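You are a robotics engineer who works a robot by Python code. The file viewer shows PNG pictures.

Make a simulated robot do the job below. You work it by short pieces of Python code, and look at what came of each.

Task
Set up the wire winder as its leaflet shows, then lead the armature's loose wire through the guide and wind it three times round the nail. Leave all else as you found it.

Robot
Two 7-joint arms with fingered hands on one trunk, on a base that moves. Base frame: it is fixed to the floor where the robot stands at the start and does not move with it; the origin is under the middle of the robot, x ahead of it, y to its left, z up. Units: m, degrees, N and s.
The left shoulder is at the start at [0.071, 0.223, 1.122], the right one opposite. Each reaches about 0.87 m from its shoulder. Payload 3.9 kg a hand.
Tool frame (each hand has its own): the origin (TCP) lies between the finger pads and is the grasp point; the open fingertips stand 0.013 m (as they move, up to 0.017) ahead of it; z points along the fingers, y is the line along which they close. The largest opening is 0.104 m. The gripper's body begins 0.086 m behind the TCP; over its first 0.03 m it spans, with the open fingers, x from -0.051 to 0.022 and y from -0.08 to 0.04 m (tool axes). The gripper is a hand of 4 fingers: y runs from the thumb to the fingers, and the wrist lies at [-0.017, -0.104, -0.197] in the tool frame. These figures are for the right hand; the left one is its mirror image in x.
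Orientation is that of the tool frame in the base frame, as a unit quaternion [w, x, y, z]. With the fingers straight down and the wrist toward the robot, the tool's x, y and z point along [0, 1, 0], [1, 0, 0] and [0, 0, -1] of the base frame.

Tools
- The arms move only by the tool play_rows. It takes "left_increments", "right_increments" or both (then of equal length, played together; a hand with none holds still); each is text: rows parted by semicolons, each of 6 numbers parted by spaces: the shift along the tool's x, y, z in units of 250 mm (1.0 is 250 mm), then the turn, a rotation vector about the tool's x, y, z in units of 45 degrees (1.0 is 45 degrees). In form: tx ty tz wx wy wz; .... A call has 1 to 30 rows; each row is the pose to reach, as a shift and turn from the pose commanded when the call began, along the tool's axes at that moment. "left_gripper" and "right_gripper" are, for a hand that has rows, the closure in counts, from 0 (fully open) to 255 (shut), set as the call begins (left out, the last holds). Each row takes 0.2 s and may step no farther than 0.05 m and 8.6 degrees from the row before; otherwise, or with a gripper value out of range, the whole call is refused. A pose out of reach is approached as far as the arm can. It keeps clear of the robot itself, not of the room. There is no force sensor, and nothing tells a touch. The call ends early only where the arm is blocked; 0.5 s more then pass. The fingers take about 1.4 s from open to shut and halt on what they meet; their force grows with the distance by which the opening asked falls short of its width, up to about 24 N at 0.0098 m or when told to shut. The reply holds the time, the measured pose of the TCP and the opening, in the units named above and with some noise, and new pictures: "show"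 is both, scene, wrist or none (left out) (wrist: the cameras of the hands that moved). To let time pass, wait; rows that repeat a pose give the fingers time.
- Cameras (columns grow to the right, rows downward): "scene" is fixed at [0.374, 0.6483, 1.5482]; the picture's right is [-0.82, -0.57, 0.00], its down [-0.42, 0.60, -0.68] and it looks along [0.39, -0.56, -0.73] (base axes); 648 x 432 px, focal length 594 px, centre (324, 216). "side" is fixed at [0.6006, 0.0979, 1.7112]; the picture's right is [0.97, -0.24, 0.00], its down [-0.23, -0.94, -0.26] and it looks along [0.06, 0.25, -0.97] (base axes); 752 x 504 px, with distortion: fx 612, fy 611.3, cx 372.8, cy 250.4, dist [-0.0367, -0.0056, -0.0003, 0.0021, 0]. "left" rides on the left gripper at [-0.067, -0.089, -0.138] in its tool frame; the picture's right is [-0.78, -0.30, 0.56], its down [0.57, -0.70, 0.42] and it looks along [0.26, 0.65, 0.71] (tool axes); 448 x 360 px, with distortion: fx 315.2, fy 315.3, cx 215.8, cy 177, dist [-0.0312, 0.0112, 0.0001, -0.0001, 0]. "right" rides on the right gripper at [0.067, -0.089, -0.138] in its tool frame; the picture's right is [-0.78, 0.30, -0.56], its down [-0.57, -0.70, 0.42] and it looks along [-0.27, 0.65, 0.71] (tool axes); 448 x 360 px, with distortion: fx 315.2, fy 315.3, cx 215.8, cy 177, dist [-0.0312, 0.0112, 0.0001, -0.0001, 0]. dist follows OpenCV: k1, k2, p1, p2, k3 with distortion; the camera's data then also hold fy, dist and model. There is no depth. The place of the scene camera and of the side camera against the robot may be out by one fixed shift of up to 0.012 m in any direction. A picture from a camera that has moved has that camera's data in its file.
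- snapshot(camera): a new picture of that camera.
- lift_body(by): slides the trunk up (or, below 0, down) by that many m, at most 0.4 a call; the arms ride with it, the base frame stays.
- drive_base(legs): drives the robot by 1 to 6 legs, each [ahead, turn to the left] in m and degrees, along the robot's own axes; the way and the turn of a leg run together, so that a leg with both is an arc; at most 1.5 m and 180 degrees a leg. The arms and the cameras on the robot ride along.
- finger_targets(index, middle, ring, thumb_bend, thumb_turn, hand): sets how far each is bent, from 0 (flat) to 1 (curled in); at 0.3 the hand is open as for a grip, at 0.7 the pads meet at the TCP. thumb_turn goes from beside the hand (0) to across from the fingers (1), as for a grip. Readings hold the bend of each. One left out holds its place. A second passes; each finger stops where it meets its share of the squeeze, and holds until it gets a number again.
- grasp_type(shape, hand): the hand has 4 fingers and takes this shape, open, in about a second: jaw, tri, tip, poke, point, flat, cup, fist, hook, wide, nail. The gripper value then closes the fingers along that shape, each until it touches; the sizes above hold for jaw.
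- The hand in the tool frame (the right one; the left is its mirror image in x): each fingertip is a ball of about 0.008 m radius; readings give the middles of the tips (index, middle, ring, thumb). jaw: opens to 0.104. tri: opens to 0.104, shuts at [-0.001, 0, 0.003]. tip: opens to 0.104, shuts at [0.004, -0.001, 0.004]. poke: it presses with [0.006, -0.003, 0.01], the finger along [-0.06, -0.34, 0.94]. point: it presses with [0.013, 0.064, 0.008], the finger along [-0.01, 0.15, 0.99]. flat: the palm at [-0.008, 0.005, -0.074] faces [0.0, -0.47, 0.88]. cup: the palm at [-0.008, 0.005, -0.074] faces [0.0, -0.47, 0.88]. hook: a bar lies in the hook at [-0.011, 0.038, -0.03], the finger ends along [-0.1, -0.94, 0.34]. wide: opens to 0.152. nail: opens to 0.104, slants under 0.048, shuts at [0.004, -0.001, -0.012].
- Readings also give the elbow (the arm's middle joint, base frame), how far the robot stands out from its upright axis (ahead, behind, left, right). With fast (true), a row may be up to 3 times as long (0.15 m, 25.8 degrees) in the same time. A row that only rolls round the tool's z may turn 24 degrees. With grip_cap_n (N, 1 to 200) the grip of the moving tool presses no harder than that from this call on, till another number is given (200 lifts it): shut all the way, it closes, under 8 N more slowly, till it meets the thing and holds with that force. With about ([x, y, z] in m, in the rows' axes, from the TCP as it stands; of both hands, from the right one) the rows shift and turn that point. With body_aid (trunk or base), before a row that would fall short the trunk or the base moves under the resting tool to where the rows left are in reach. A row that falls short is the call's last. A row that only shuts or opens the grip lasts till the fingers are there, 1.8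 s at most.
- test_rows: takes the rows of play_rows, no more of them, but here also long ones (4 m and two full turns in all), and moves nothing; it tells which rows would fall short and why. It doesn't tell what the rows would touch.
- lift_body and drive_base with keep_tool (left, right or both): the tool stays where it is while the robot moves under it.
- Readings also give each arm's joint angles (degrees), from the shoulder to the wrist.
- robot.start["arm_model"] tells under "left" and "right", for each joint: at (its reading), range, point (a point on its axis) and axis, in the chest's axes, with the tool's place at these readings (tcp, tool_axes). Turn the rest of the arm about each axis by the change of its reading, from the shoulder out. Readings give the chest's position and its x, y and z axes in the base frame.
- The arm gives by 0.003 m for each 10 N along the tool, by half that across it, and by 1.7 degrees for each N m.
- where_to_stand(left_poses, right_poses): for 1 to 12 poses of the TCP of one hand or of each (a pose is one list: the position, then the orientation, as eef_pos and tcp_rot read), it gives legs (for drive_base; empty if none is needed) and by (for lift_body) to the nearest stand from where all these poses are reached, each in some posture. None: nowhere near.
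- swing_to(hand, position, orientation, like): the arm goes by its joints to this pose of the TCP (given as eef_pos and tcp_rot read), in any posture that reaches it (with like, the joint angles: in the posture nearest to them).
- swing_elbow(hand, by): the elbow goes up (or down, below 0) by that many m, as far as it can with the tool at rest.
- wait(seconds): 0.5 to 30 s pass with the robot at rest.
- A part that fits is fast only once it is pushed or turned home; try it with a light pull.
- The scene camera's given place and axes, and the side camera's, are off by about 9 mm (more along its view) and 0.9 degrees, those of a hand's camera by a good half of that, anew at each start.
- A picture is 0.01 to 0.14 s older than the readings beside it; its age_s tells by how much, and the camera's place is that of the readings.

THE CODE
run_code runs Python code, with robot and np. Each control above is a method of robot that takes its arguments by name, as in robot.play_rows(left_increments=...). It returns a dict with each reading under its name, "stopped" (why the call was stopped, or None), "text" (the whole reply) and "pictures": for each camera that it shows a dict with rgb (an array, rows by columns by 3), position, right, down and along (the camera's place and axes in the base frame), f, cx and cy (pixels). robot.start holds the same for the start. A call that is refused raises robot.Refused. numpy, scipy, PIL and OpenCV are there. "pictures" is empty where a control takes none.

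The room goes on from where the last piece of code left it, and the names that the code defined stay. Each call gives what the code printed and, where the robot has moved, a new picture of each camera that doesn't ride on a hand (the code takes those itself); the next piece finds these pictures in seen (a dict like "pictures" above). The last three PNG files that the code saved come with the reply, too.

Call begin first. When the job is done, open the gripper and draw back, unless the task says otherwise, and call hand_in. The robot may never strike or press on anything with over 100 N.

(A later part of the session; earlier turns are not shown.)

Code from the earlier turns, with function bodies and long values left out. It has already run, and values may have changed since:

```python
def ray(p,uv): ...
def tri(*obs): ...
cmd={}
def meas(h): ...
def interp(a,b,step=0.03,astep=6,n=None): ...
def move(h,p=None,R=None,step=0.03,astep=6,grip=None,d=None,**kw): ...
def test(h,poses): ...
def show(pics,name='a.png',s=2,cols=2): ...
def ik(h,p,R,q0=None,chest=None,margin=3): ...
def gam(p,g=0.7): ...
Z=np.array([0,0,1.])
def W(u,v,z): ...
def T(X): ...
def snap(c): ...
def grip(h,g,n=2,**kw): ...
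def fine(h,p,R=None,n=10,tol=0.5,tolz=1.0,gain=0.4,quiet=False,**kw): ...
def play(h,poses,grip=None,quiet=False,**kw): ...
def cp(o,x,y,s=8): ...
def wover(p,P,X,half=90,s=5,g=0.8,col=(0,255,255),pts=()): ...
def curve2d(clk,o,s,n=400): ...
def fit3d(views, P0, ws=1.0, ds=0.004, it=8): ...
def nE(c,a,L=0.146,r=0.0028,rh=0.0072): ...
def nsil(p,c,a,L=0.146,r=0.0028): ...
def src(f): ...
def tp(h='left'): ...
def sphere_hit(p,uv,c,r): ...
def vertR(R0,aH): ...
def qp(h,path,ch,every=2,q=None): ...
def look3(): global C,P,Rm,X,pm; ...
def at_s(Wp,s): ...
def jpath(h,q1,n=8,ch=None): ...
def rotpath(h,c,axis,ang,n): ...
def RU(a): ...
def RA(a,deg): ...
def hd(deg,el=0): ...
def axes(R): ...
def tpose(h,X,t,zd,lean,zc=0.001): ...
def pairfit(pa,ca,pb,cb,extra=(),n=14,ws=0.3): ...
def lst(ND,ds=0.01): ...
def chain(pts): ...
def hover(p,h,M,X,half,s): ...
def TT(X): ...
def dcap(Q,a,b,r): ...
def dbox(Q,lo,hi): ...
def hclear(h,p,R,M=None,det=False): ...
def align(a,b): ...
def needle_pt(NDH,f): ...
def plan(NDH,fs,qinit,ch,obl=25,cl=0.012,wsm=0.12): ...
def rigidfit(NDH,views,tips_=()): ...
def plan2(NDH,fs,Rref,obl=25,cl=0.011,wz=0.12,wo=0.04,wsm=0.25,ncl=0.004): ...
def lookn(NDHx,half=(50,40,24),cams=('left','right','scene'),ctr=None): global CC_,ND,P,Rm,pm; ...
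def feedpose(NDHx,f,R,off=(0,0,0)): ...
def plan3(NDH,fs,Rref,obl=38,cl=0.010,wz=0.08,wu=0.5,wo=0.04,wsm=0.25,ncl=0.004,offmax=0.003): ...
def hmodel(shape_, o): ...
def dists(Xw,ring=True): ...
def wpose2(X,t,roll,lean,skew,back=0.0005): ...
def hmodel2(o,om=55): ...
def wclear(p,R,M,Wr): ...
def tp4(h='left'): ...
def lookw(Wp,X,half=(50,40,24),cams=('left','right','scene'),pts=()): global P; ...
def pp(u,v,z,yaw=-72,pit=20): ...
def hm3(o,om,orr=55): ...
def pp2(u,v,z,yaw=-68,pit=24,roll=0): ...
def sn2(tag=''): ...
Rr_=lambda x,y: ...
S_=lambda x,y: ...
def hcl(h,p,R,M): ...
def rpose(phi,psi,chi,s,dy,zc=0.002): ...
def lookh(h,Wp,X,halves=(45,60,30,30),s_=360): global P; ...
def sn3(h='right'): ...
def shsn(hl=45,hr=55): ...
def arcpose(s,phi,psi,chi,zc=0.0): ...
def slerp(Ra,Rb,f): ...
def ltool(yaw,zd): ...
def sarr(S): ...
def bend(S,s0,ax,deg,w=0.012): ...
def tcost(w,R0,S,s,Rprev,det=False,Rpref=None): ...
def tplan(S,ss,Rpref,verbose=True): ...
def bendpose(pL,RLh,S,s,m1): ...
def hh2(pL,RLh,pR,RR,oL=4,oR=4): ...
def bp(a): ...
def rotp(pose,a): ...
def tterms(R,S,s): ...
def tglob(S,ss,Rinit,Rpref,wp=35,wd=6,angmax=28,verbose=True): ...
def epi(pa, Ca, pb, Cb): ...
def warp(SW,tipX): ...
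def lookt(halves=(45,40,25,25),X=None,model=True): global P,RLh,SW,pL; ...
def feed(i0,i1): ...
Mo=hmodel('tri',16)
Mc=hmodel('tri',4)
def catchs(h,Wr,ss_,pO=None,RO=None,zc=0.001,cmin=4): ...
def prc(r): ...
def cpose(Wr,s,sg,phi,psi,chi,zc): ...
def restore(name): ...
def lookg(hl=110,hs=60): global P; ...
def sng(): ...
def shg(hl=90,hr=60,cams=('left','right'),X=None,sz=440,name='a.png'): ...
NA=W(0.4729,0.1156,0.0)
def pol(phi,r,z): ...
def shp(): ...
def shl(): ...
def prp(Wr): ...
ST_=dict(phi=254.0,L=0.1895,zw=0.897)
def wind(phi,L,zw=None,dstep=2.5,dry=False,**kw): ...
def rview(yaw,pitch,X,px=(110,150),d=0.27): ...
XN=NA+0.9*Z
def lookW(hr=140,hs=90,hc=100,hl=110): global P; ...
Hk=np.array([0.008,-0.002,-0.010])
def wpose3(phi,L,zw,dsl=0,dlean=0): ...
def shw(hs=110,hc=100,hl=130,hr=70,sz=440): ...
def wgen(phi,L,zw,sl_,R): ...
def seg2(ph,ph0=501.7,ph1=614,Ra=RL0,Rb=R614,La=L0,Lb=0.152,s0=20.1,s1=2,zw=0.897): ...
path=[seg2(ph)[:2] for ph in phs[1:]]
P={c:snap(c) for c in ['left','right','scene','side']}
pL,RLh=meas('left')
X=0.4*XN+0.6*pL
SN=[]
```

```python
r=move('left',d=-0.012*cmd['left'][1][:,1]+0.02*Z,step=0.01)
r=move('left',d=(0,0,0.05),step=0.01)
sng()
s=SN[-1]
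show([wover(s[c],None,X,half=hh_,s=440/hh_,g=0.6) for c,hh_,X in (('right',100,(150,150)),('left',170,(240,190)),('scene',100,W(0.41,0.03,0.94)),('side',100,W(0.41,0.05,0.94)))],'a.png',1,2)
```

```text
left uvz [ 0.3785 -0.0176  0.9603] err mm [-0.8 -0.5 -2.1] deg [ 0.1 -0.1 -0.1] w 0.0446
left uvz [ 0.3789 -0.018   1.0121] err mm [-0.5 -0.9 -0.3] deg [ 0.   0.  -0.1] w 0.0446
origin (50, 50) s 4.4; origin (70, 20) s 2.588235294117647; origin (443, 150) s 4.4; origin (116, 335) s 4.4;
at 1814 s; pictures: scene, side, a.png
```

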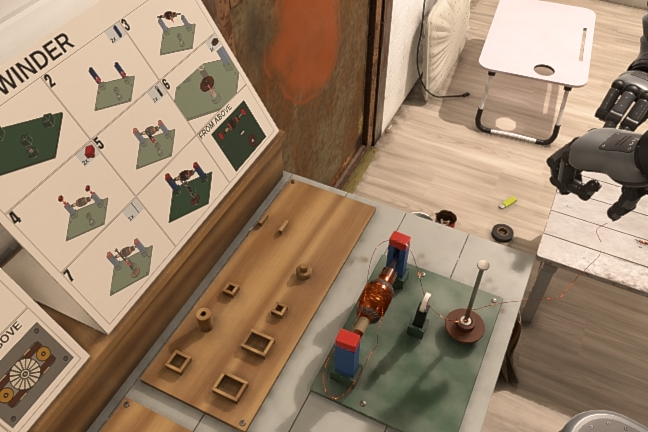

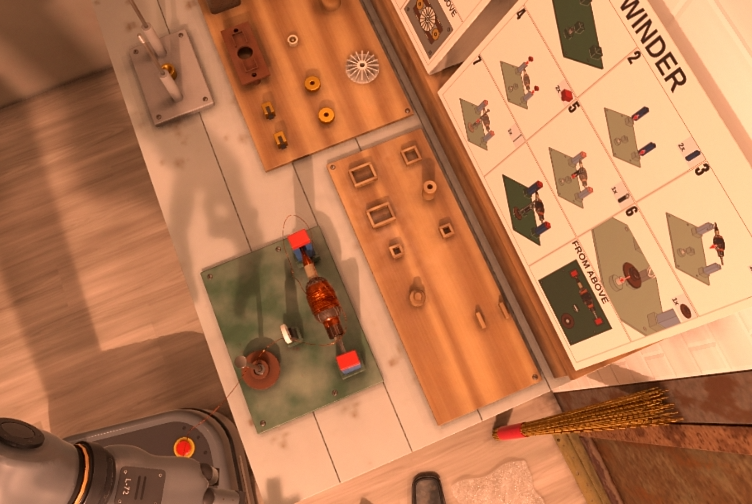

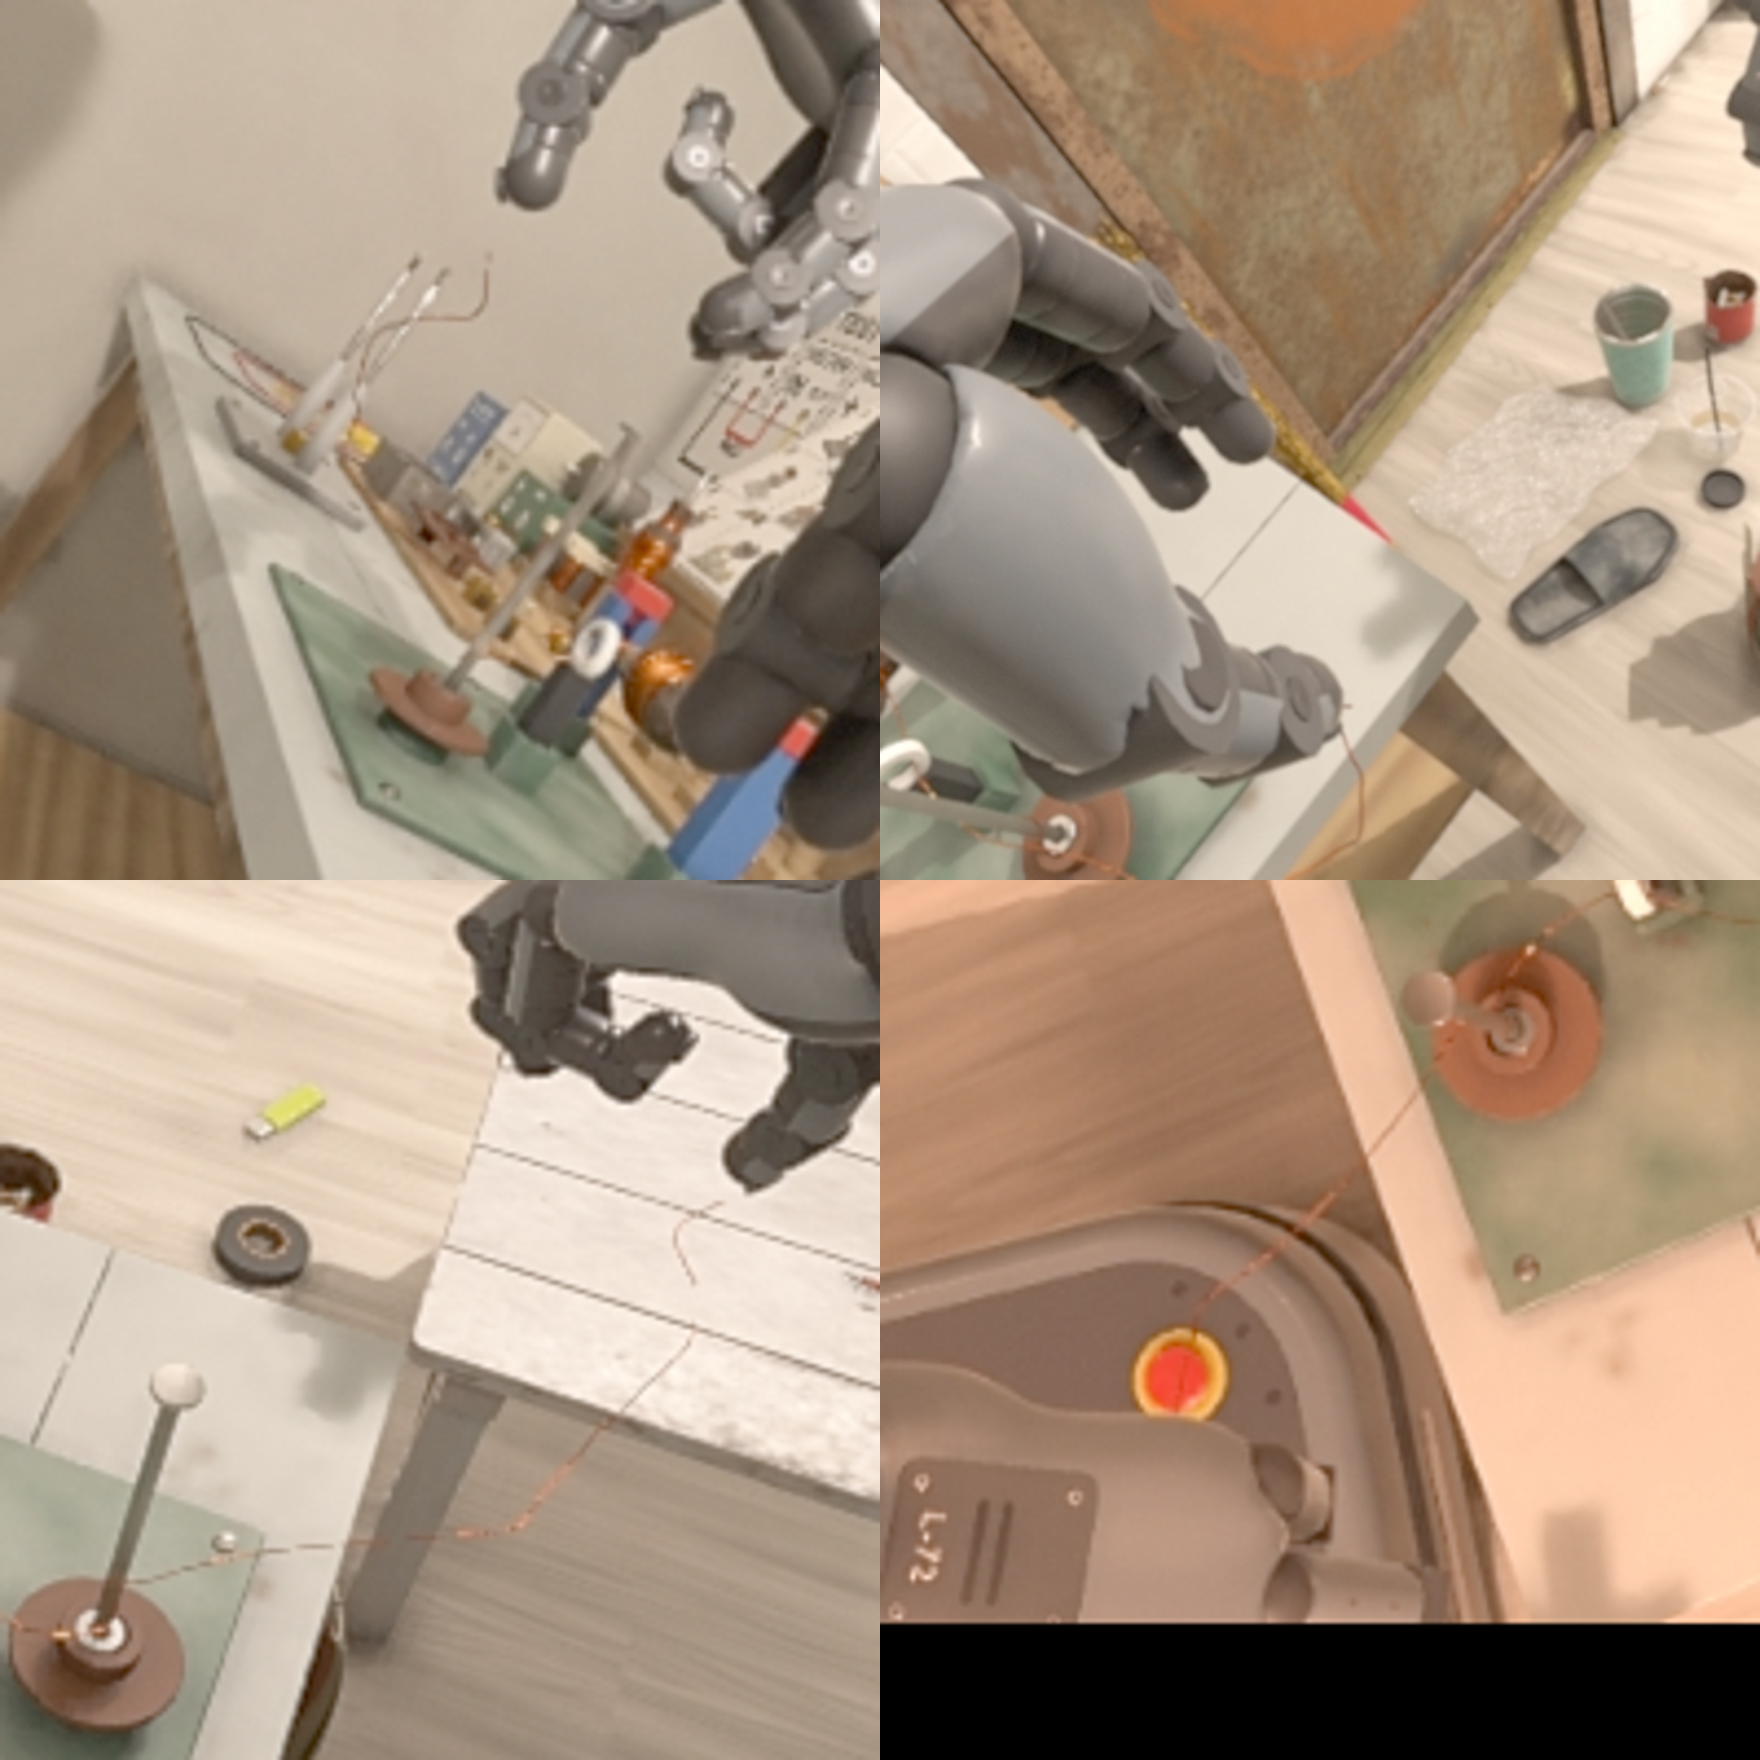

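```python
P=SN[-1]
Cs=curve2d([(x,y-880) for x,y in [(722,1202),(700,1211),(678,1228),(675,1245),(695,1283),(699,1305),(693,1338),(660,1375),(610,1422),(565,1470),(530,1512),(518,1527),(470,1534),(400,1541),(300,1548),(230,1557),(180,1572),(128,1583)]],(443,150),4.4)
Cr=curve2d([(490,254),(485,275),(485,300),(476,315),(450,319),(420,320),(395,326),(373,345),(360,375),(357,410),(362,435)],(50,50),4.4)
Cd=curve2d([(x-880,y-880) for x,y in [(1178,1410),(1185,1360),(1197,1310),(1240,1273),(1290,1233),(1330,1197),(1380,1140),(1420,1095),(1445,1050)]],(116,335),4.4)
Cl=curve2d([(x-880,y) for x,y in [(1350,706),(1340,712),(1340,735),(1357,760),(1362,790),(1360,835),(1340,855),(1310,872)]],(70,20),2.588235)
tip=tri((P['scene'],Cs[0]),(P['right'],Cr[0]),(P['left'],Cl[0])); print(T(tip[0]),tip[1:])
kn=tri((P['scene'],cp((443,150),518,1527-880,4.4)),(P['side'],cp((116,335),1197-880,1310-880,4.4))); print(T(kn[0]),kn[1:])
# initial guess: along the scene rays, depth interpolated
o=ray(P['scene'],Cs[0])[0]; ik_=np.argmin(np.linalg.norm(Cs-cp((443,150),518,1527-880,4.4),axis=1))
dep=np.interp(np.arange(400),[0,ik_,399],[np.linalg.norm(tip[0]-o),np.linalg.norm(kn[0]-o),np.linalg.norm(NA+0.9*Z-o)])
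W0=np.array([o+ray(P['scene'],u)[1]*d for u,d in zip(Cs,dep)])
Wr=fit3d([(P['scene'],Cs),(P['side'],Cd),(P['right'],Cr),(P['left'],Cl)],W0,ws=0.5,it=14)
print(len(Wr)*4); prp(Wr[::3])
show([wover(P[c],Wr[::2],X,half=hh_,s=440/hh_,g=0.6) for c,hh_,X in (('right',100,(150,150)),('left',110,(190,270)),('scene',100,W(0.41,0.03,0.94)),('side',100,W(0.41,0.05,0.94)))],'a.png',1,2)
```

```text
[ 0.3512 -0.0091  0.9848] ([0.7, 0.9, 1.0],)
[0.3711 0.0687 0.9098] ([0.7, 0.7],)
rms px 0.51
240
-134 174 0.981 | -133 167 0.97 | -135 166 0.964 | -138 168 0.958 | -141 165 0.949 | -143 156 0.94 | -145 145 0.934 | -147 135 0.929 | -149 126 0.926 | -152 119 0.924 | -155 112 0.918 | -156 104 0.909 | -155 92 0.902 | -154 78 0.898 | -153 66 0.896 | -153 54 0.895 | -154 42 0.894 | -155 31 0.891 | -164 19 0.889 | 158 9 0.889 | 
origin (50, 50) s 4.4; origin (80, 160) s 4.0; origin (443, 150) s 4.4; origin (116, 335) s 4.4;
at 1814 s; pictures: a.png
```

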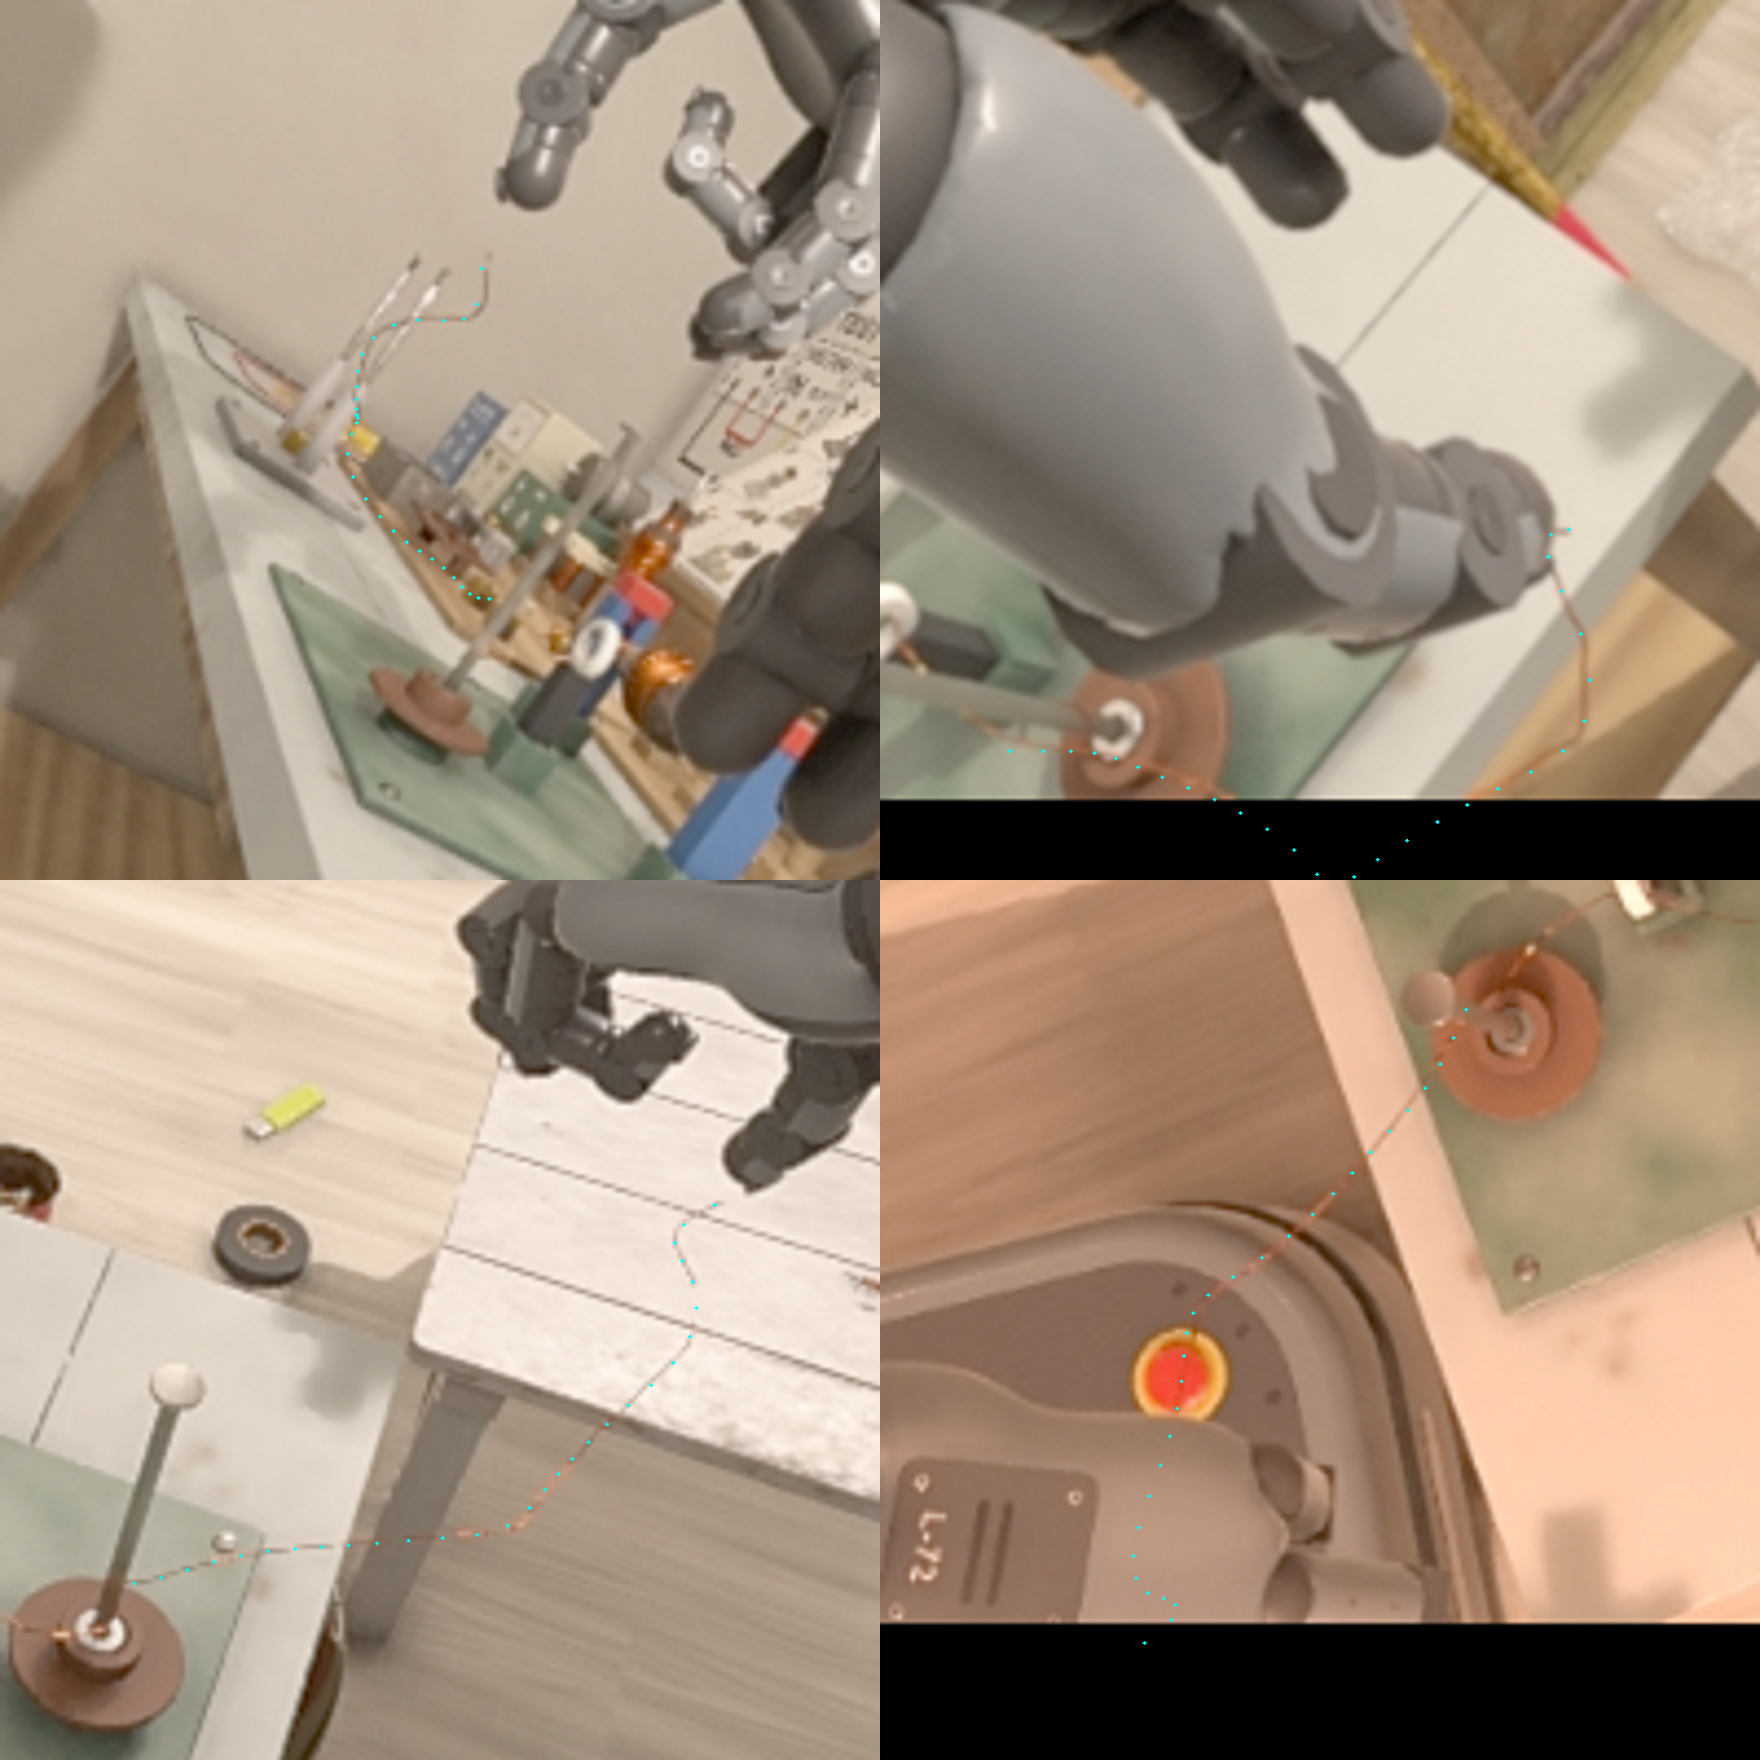

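```python
X=NA+0.89*Z
show([wover(P[c],None,X,half=hh_,s=440/hh_,g=0.6) for c,hh_ in (('right',30),('left',40),('scene',25),('side',25))],'a.png',1,2)
```

```text
origin (134, 158) s 14.666666666666666; origin (74, 297) s 11.0; origin (445, 279) s 17.6; origin (229, 342) s 17.6;
at 1814 s; pictures: a.png
```

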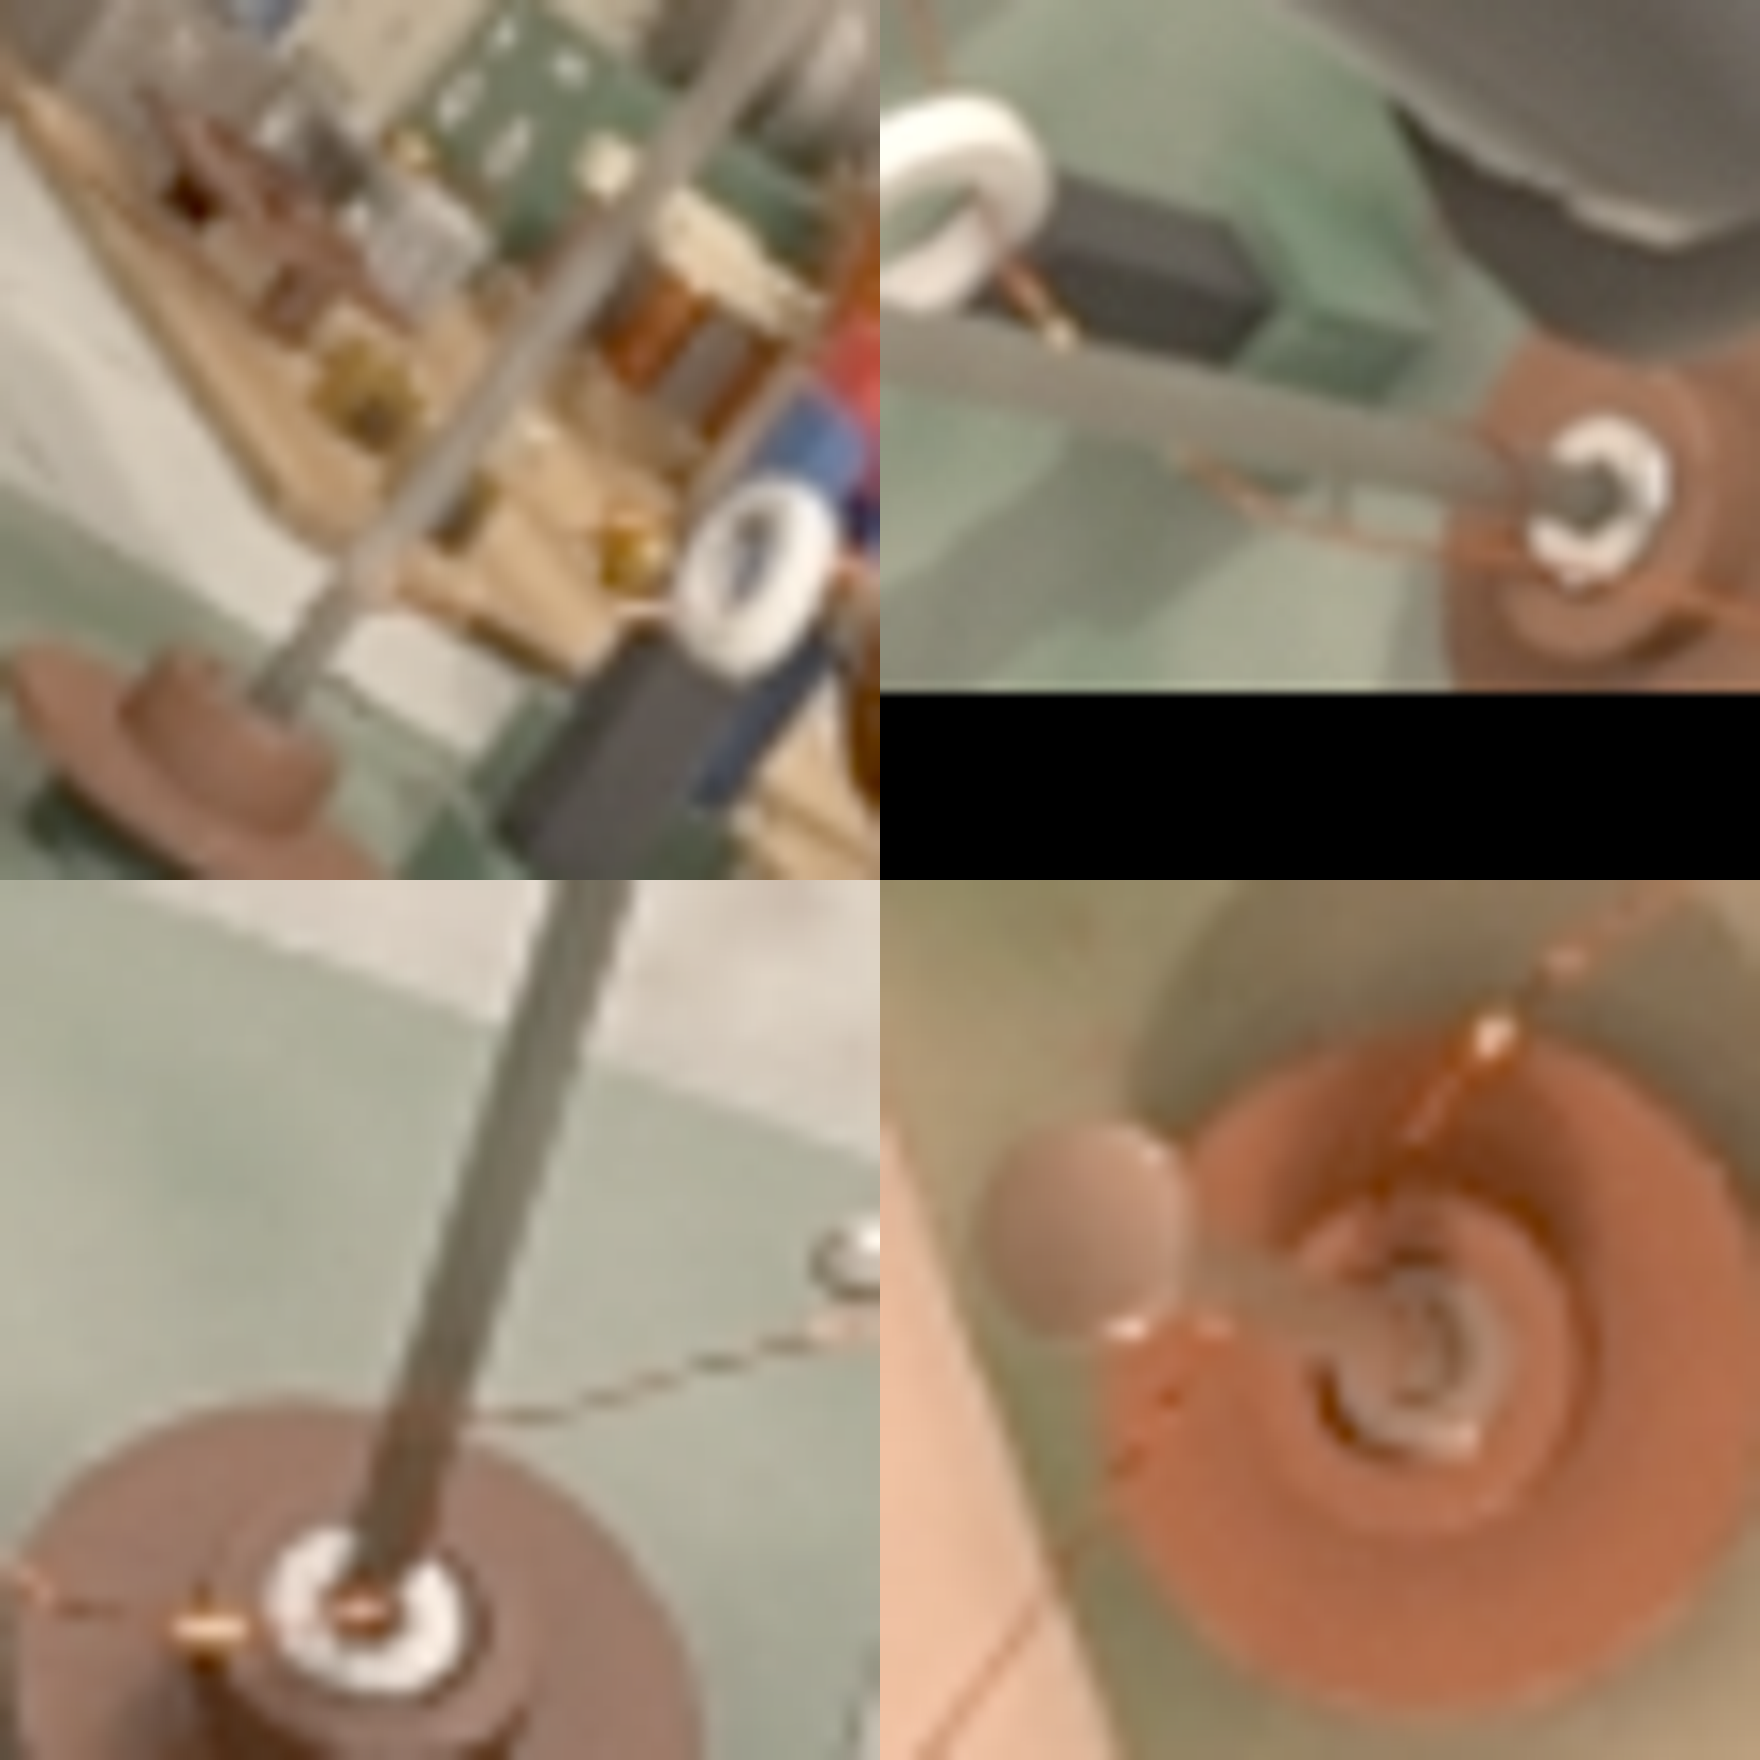

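```python
for s in (0.068,0.076):
  for ph in (-30,-15,0,15,30):
    for chi in (0,8):
        p,R=cpose(Wr,s,1,ph,0,chi,0.0015); q,e=ik('left',p,R); t_=test.__globals__['robot']
        print(s,ph,chi,T(p),'y',T(R[:,1]).round(2),'z',T(R[:,2]).round(2),np.round(q),round(e,1),'wc',round(wclear(p,R,Mo,Wr)*1000,1),'clr',round(hclear('left',p,R,Mo)*1000))
```

```text
0.068 -30 0 [0.3525 0.0295 0.937 ] y [ 0.87 -0.23  0.44] z [ 0.22 -0.61 -0.76] [-37.  29. -35. 117.   6.  -0.  27.] 0.0 wc 6.6 clr 76
0.068 -30 8 [0.3524 0.0293 0.937 ] y [ 0.87 -0.23  0.44] z [ 0.28 -0.5  -0.82] [-42.  20. -33. 119.  -3.  -6.  21.] 0.0 wc 6.6 clr 81
0.068 -15 0 [0.3528 0.0293 0.9371] y [ 0.9  -0.38  0.23] z [-0.01 -0.53 -0.85] [-29.  38. -37. 124.  17. -20.  28.] 0.0 wc 6.6 clr 63
0.068 -15 8 [0.3527 0.0292 0.9372] y [ 0.9  -0.38  0.23] z [ 0.05 -0.42 -0.91] [-33.  30. -36. 125.   4. -27.  26.] 0.0 wc 6.6 clr 72
0.068 0 0 [0.3532 0.0292 0.9371] y [ 0.86 -0.51  0.  ] z [-0.24 -0.41 -0.88] [-23.  33. -31. 126.  33. -46.  16.] 0.0 wc 6.6 clr 52
0.068 0 8 [0.3531 0.029  0.9372] y [ 0.86 -0.51  0.  ] z [-0.18 -0.3  -0.94] [-23.  32. -35. 127.  19. -49.  21.] 0.0 wc 6.6 clr 63
0.068 15 0 [0.3535 0.0289 0.9371] y [ 0.77 -0.6  -0.23] z [-0.46 -0.27 -0.85] [-15.  25. -27. 122.  39. -71.  12.] 0.0 wc 6.6 clr 49
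0.068 15 8 [0.3534 0.0288 0.9372] y [ 0.77 -0.6  -0.23] z [-0.39 -0.16 -0.91] [-14.  26. -32. 124.  29. -71.  15.] 0.0 wc 6.6 clr 60
0.068 30 0 [0.3538 0.0287 0.937 ] y [ 0.63 -0.64 -0.44] z [-0.64 -0.1  -0.76] [ -5.  19. -26. 114.  42. -89.  12.] 0.0 wc 6.6 clr 43
0.068 30 8 [0.3537 0.0285 0.937 ] y [ 0.63 -0.64 -0.44] z [-0.57  0.   -0.82] [ -4.  20. -31. 117.  35. -89.  12.] 0.0 wc 6.6 clr 58
0.076 -30 0 [0.3561 0.0355 0.9333] y [ 0.86 -0.24  0.45] z [ 0.25 -0.57 -0.78] [-38.  28. -34. 117.   4.  -1.  25.] 0.0 wc 6.6 clr 72
0.076 -30 8 [0.356  0.0353 0.9334] y [ 0.86 -0.24  0.45] z [ 0.31 -0.46 -0.83] [-42.  19. -33. 115. -19.  -3.  35.] 0.0 wc 6.6 clr 77
0.076 -15 0 [0.3565 0.0354 0.9335] y [ 0.89 -0.38  0.23] z [ 0.02 -0.49 -0.87] [-30.  37. -36. 124.  13. -21.  27.] 0.0 wc 6.6 clr 60
0.076 -15 8 [0.3564 0.0352 0.9335] y [ 0.89 -0.38  0.23] z [ 0.08 -0.38 -0.92] [-33.  29. -36. 124.   0. -27.  26.] 0.0 wc 6.6 clr 68
0.076 0 0 [0.3568 0.0352 0.9335] y [ 0.87 -0.5   0.  ] z [-0.21 -0.38 -0.9 ] [-23.  33. -32. 126.  29. -46.  18.] 0.0 wc 6.6 clr 49
0.076 0 8 [0.3567 0.035  0.9336] y [ 0.87 -0.5   0.  ] z [-0.15 -0.26 -0.95] [-23.  32. -36. 127.  15. -49.  22.] 0.0 wc 6.6 clr 59
0.076 15 0 [0.3571 0.035  0.9335] y [ 0.78 -0.58 -0.23] z [-0.43 -0.24 -0.87] [-15.  25. -28. 123.  35. -70.  13.] 0.0 wc 6.6 clr 44
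0.076 15 8 [0.357  0.0348 0.9335] y [ 0.78 -0.58 -0.23] z [-0.37 -0.12 -0.92] [-14.  27. -33. 124.  26. -71.  16.] 0.0 wc 6.6 clr 55
0.076 30 0 [0.3574 0.0347 0.9333] y [ 0.64 -0.62 -0.45] z [-0.62 -0.08 -0.78] [ -5.  20. -27. 115.  39. -89.  13.] 0.0 wc 6.6 clr 39
0.076 30 8 [0.3573 0.0346 0.9334] y [ 0.64 -0.62 -0.45] z [-0.55  0.03 -0.83] [ -4.  21. -31. 117.  32. -89.  13.] 0.0 wc 6.6 clr 54
at 1814 s; pictures: none, as the robot has not moved
```

```python
pC,RC=cpose(Wr,0.072,1,0,0,0,0.0015)
pH=pC-0.075*RC[:,2]+np.array([0,0,0.01])
path=interp(cmd['left'],(pH,RC),0.012,4)
print(len(path),'clr',min(hclear('left',p,R,Mo) for p,R in path),'wc',min(wclear(p,R,Mo,Wr) for p,R in path))
print([round(wclear(pC-k*0.01*RC[:,2],RC,Mo,Wr)*1000,1) for k in range(9)])
t_=test('left',path+[(pC,RC)])
if 'every' in t_['text'].split('\n')[0]:
    r=play('left',path,grip=212)
    r=move('left',pC-0.03*RC[:,2],RC,step=0.015)
    P0={c:snap(c) for c in ['left','right','scene','side']}
    r=move('left',pC-0.01*RC[:,2],RC,step=0.01)
    r=fine('left',pC,RC,step=0.005)
    P={c:snap(c) for c in ['left','right','scene','side']}
    X=at_s(Wr,0.07)[0]
    show([wover(p_[c],Wr[::2],X,half=h_,s=320/h_,g=0.6) for p_ in (P0,P) for c,h_ in (('left',70),('right',45),('scene',45))],'a.png',1,3)
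```

```text
7 clr 0.06246297183928021 wc 0.02363065518866951
[np.float64(6.6), np.float64(8.7), np.float64(15.3), np.float64(23.6), np.float64(31.0), np.float64(37.5), np.float64(44.9), np.float64(53.0), np.float64(61.3)]
every row is in reach
left fingertips at the last pose, as now bent (base frame): [[0.372, 0.062, 0.936], [0.379, 0.079, 0.926], [0.36, 0.134, 0.969], [0.317, 0.094, 0.932]]
left uvz [0.3731 0.0623 1.0115] err mm [ 0.8  0.6 -0.5] deg [ 0.  -0.2 -0. ] w 0.0177
left uvz [0.3634 0.0435 0.9604] err mm [ 1.5 -0.5 -1.6] deg [ 0.1 -0.1  0.1] w 0.0176
left uvz [0.3569 0.0366 0.9417] err mm [-0.4  0.5 -2.5] deg [ 0.1 -0.2  0. ] w 0.0176
left uvz [0.3548 0.032  0.9353] off [-0.2 -0.1  0. ] [-0.07  0.23 -0.04] w 0.0176 it 8
origin (172, 178) s 4.571428571428571; origin (86, 92) s 7.111111111111111; origin (541, 223) s 7.111111111111111; origin (144, 165) s 4.571428571428571; origin (86, 92) s 7.111111111111111; origin (541, 223) s 7.111111111111111;
at 1823 s; pictures: scene, side, a.png
```

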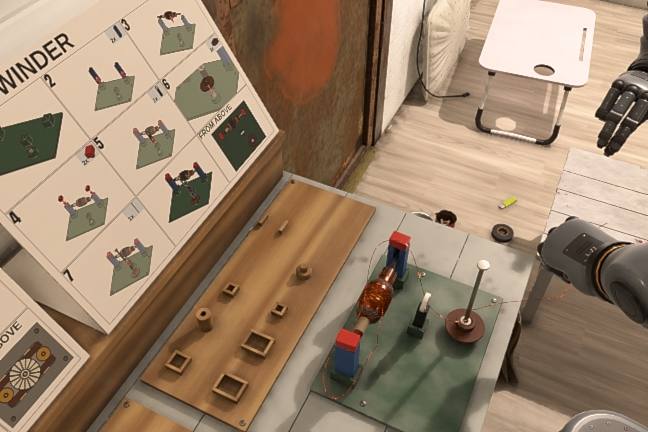

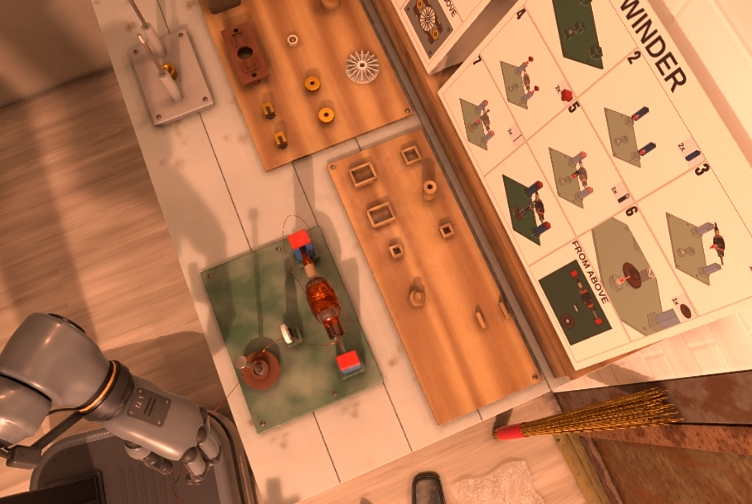

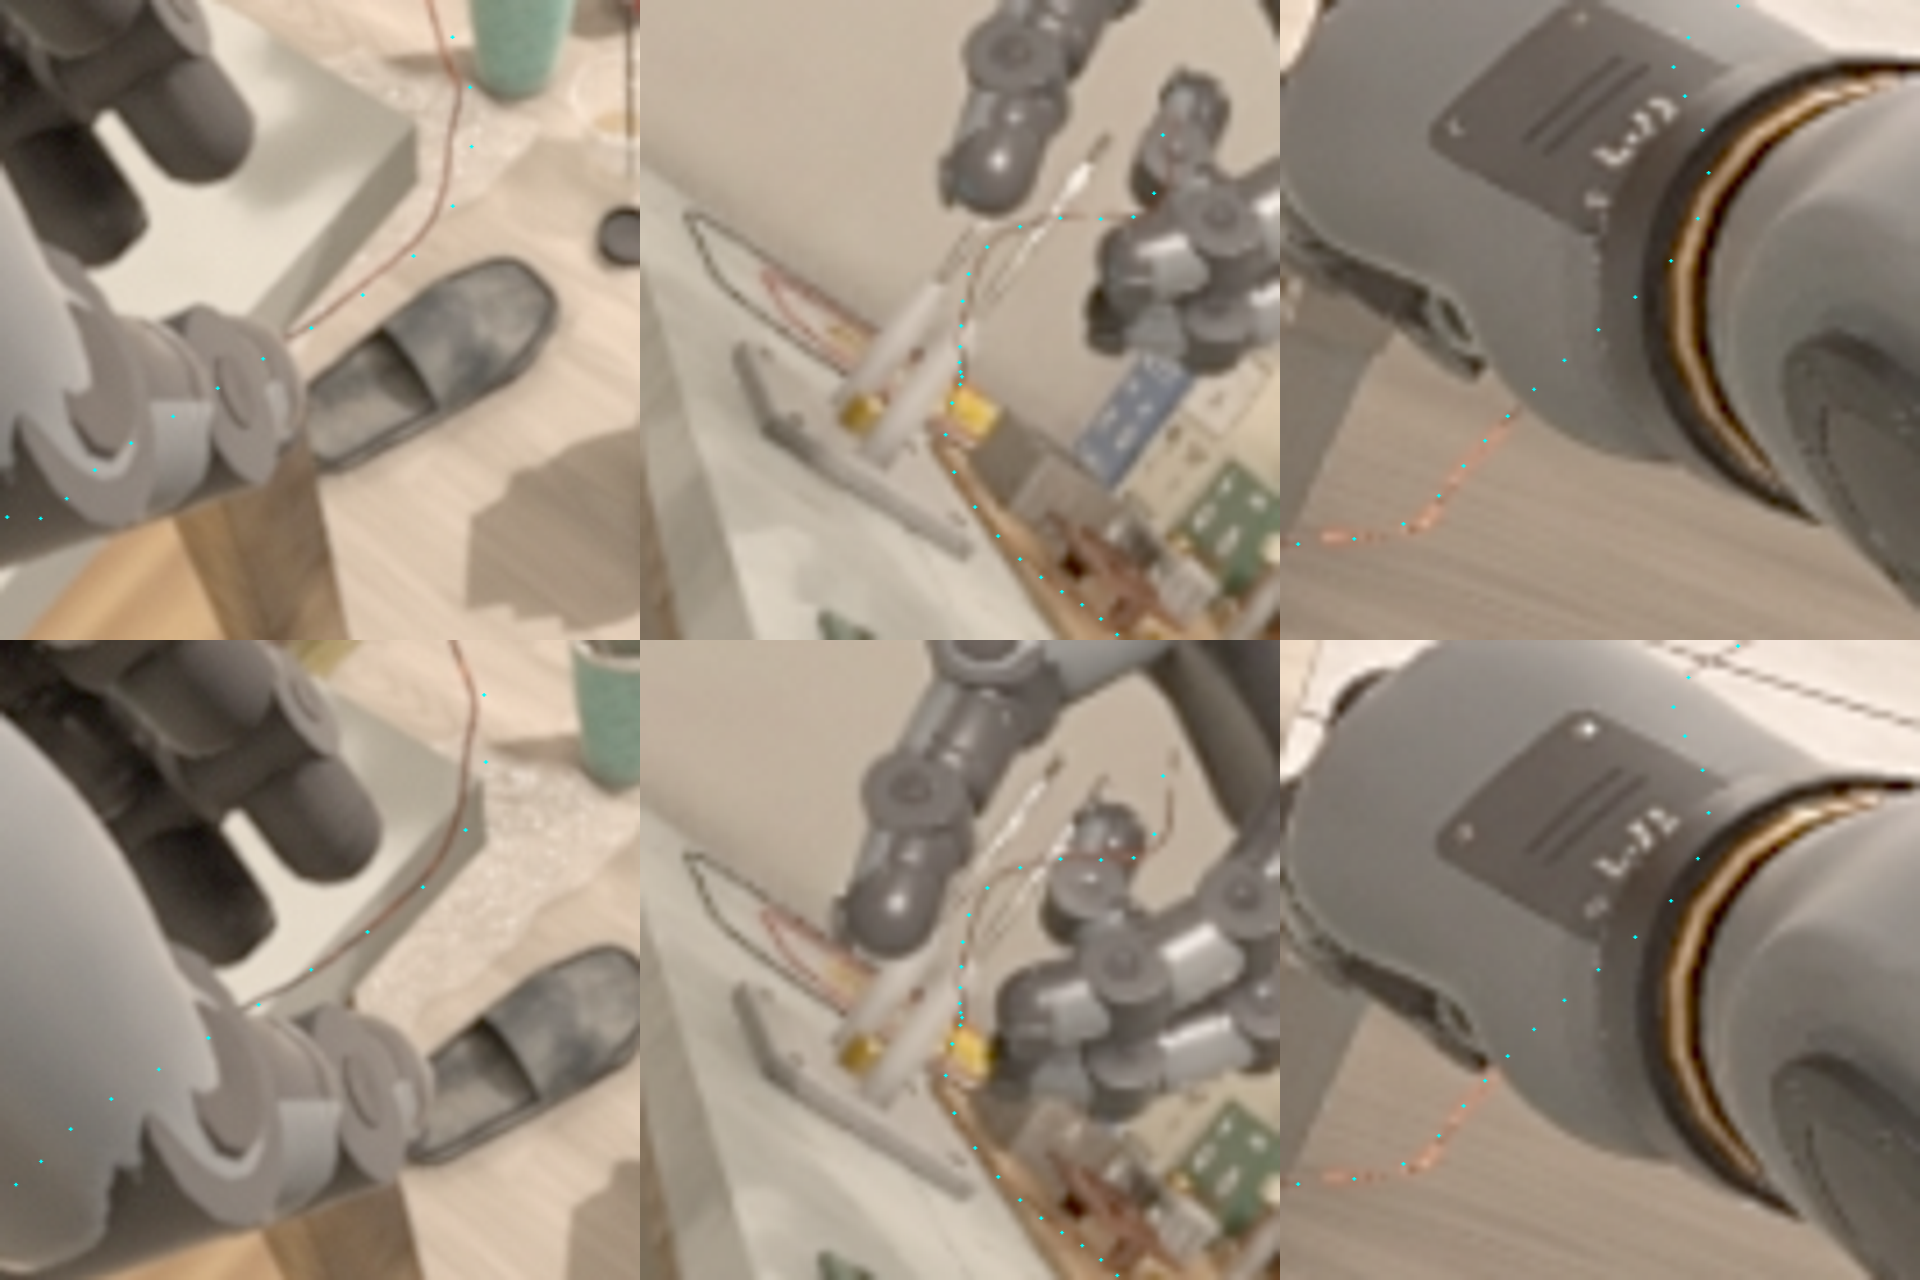

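```python
print(grip('left',238,2,grip_cap_n=6)[0],tp())
print(grip('left',255,3)[0],tp())
P0={c:snap(c) for c in ['left','right','scene','side']}
pL,RL0=cmd['left']; zw=0.892
L0=np.linalg.norm(pL+RL0@Hk-(NA+zw*Z)); d_=T(pL)-T(NA+zw*Z); ph0=np.degrees(np.arctan2(d_[1],d_[0]))%360+360; s0=np.degrees(np.arctan2(d_[2],np.hypot(*d_[:2]))); print(L0,ph0,s0,wgen(ph0,L0,zw,s0,RL0)[2])
R635=wpose3(635,0.152,0.897)[1]
kw2=dict(ph0=ph0,ph1=635,Ra=RL0,Rb=R635,La=L0,Lb=L0+0.002,s0=s0,s1=10,zw=zw)
phs=np.linspace(ph0,635,25); path=[seg2(ph,**kw2)[:2] for ph in phs[1:]]
for ph in phs[::4]: print(round(ph),seg2(ph,**kw2)[2],round(hclear('left',*seg2(ph,**kw2)[:2],Mc)*1000),hh2(*seg2(ph,**kw2)[:2],*meas('right'),4,20))
r=play('left',path[:8]); print(tp())
P={c:snap(c) for c in ['left','right','scene','side']}
show([wover(p_[c],None,X,half=h_,s=320/h_,g=0.6) for p_ in (P0,P) for c,h_,X in (('left',80,(240,215)),('right',60,at_s(Wr,0.07)[0]),('scene',70,at_s(Wr,0.12)[0]))],'a.png',1,3)
```

```text
0.0061 [[-7.7, 11.3, 4.1], [10.5, 11.1, 3.5], [0.5, -12.7, 2.9]]
0.0003 [[-7.0, 5.3, 4.1], [10.7, 3.5, 2.7], [-0.9, -3.9, 2.3]]
0.14397823866772616 575.4352296732327 16.983451553118822 {'al': 67, 'gam': 98, 'r': 145, 'z': 0.936}
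575 {'al': 67, 'gam': 98, 'r': 145, 'z': 0.936} 51 219
585 {'al': 70, 'gam': 97, 'r': 147, 'z': 0.933} 56 203
595 {'al': 74, 'gam': 96, 'r': 148, 'z': 0.929} 63 191
605 {'al': 78, 'gam': 94, 'r': 149, 'z': 0.925} 70 184
615 {'al': 82, 'gam': 92, 'r': 150, 'z': 0.921} 78 157
625 {'al': 87, 'gam': 89, 'r': 151, 'z': 0.919} 80 135
635 {'al': 91, 'gam': 85, 'r': 150, 'z': 0.919} 81 122
left uvz [ 0.3893 -0.0067  0.9297] err mm [ 0.6 -0.7  0.9] deg [ 0.1 -0.3 -0.2] w 0.0003
[[-7.0, 5.3, 4.1], [11.3, 3.4, 3.2], [-0.9, -3.9, 2.3]]
origin (160, 135) s 4.0; origin (71, 77) s 5.333333333333333; origin (490, 224) s 4.571428571428571; origin (160, 135) s 4.0; origin (71, 77) s 5.333333333333333; origin (490, 224) s 4.571428571428571;
at 1827 s; pictures: scene, side, a.png
```

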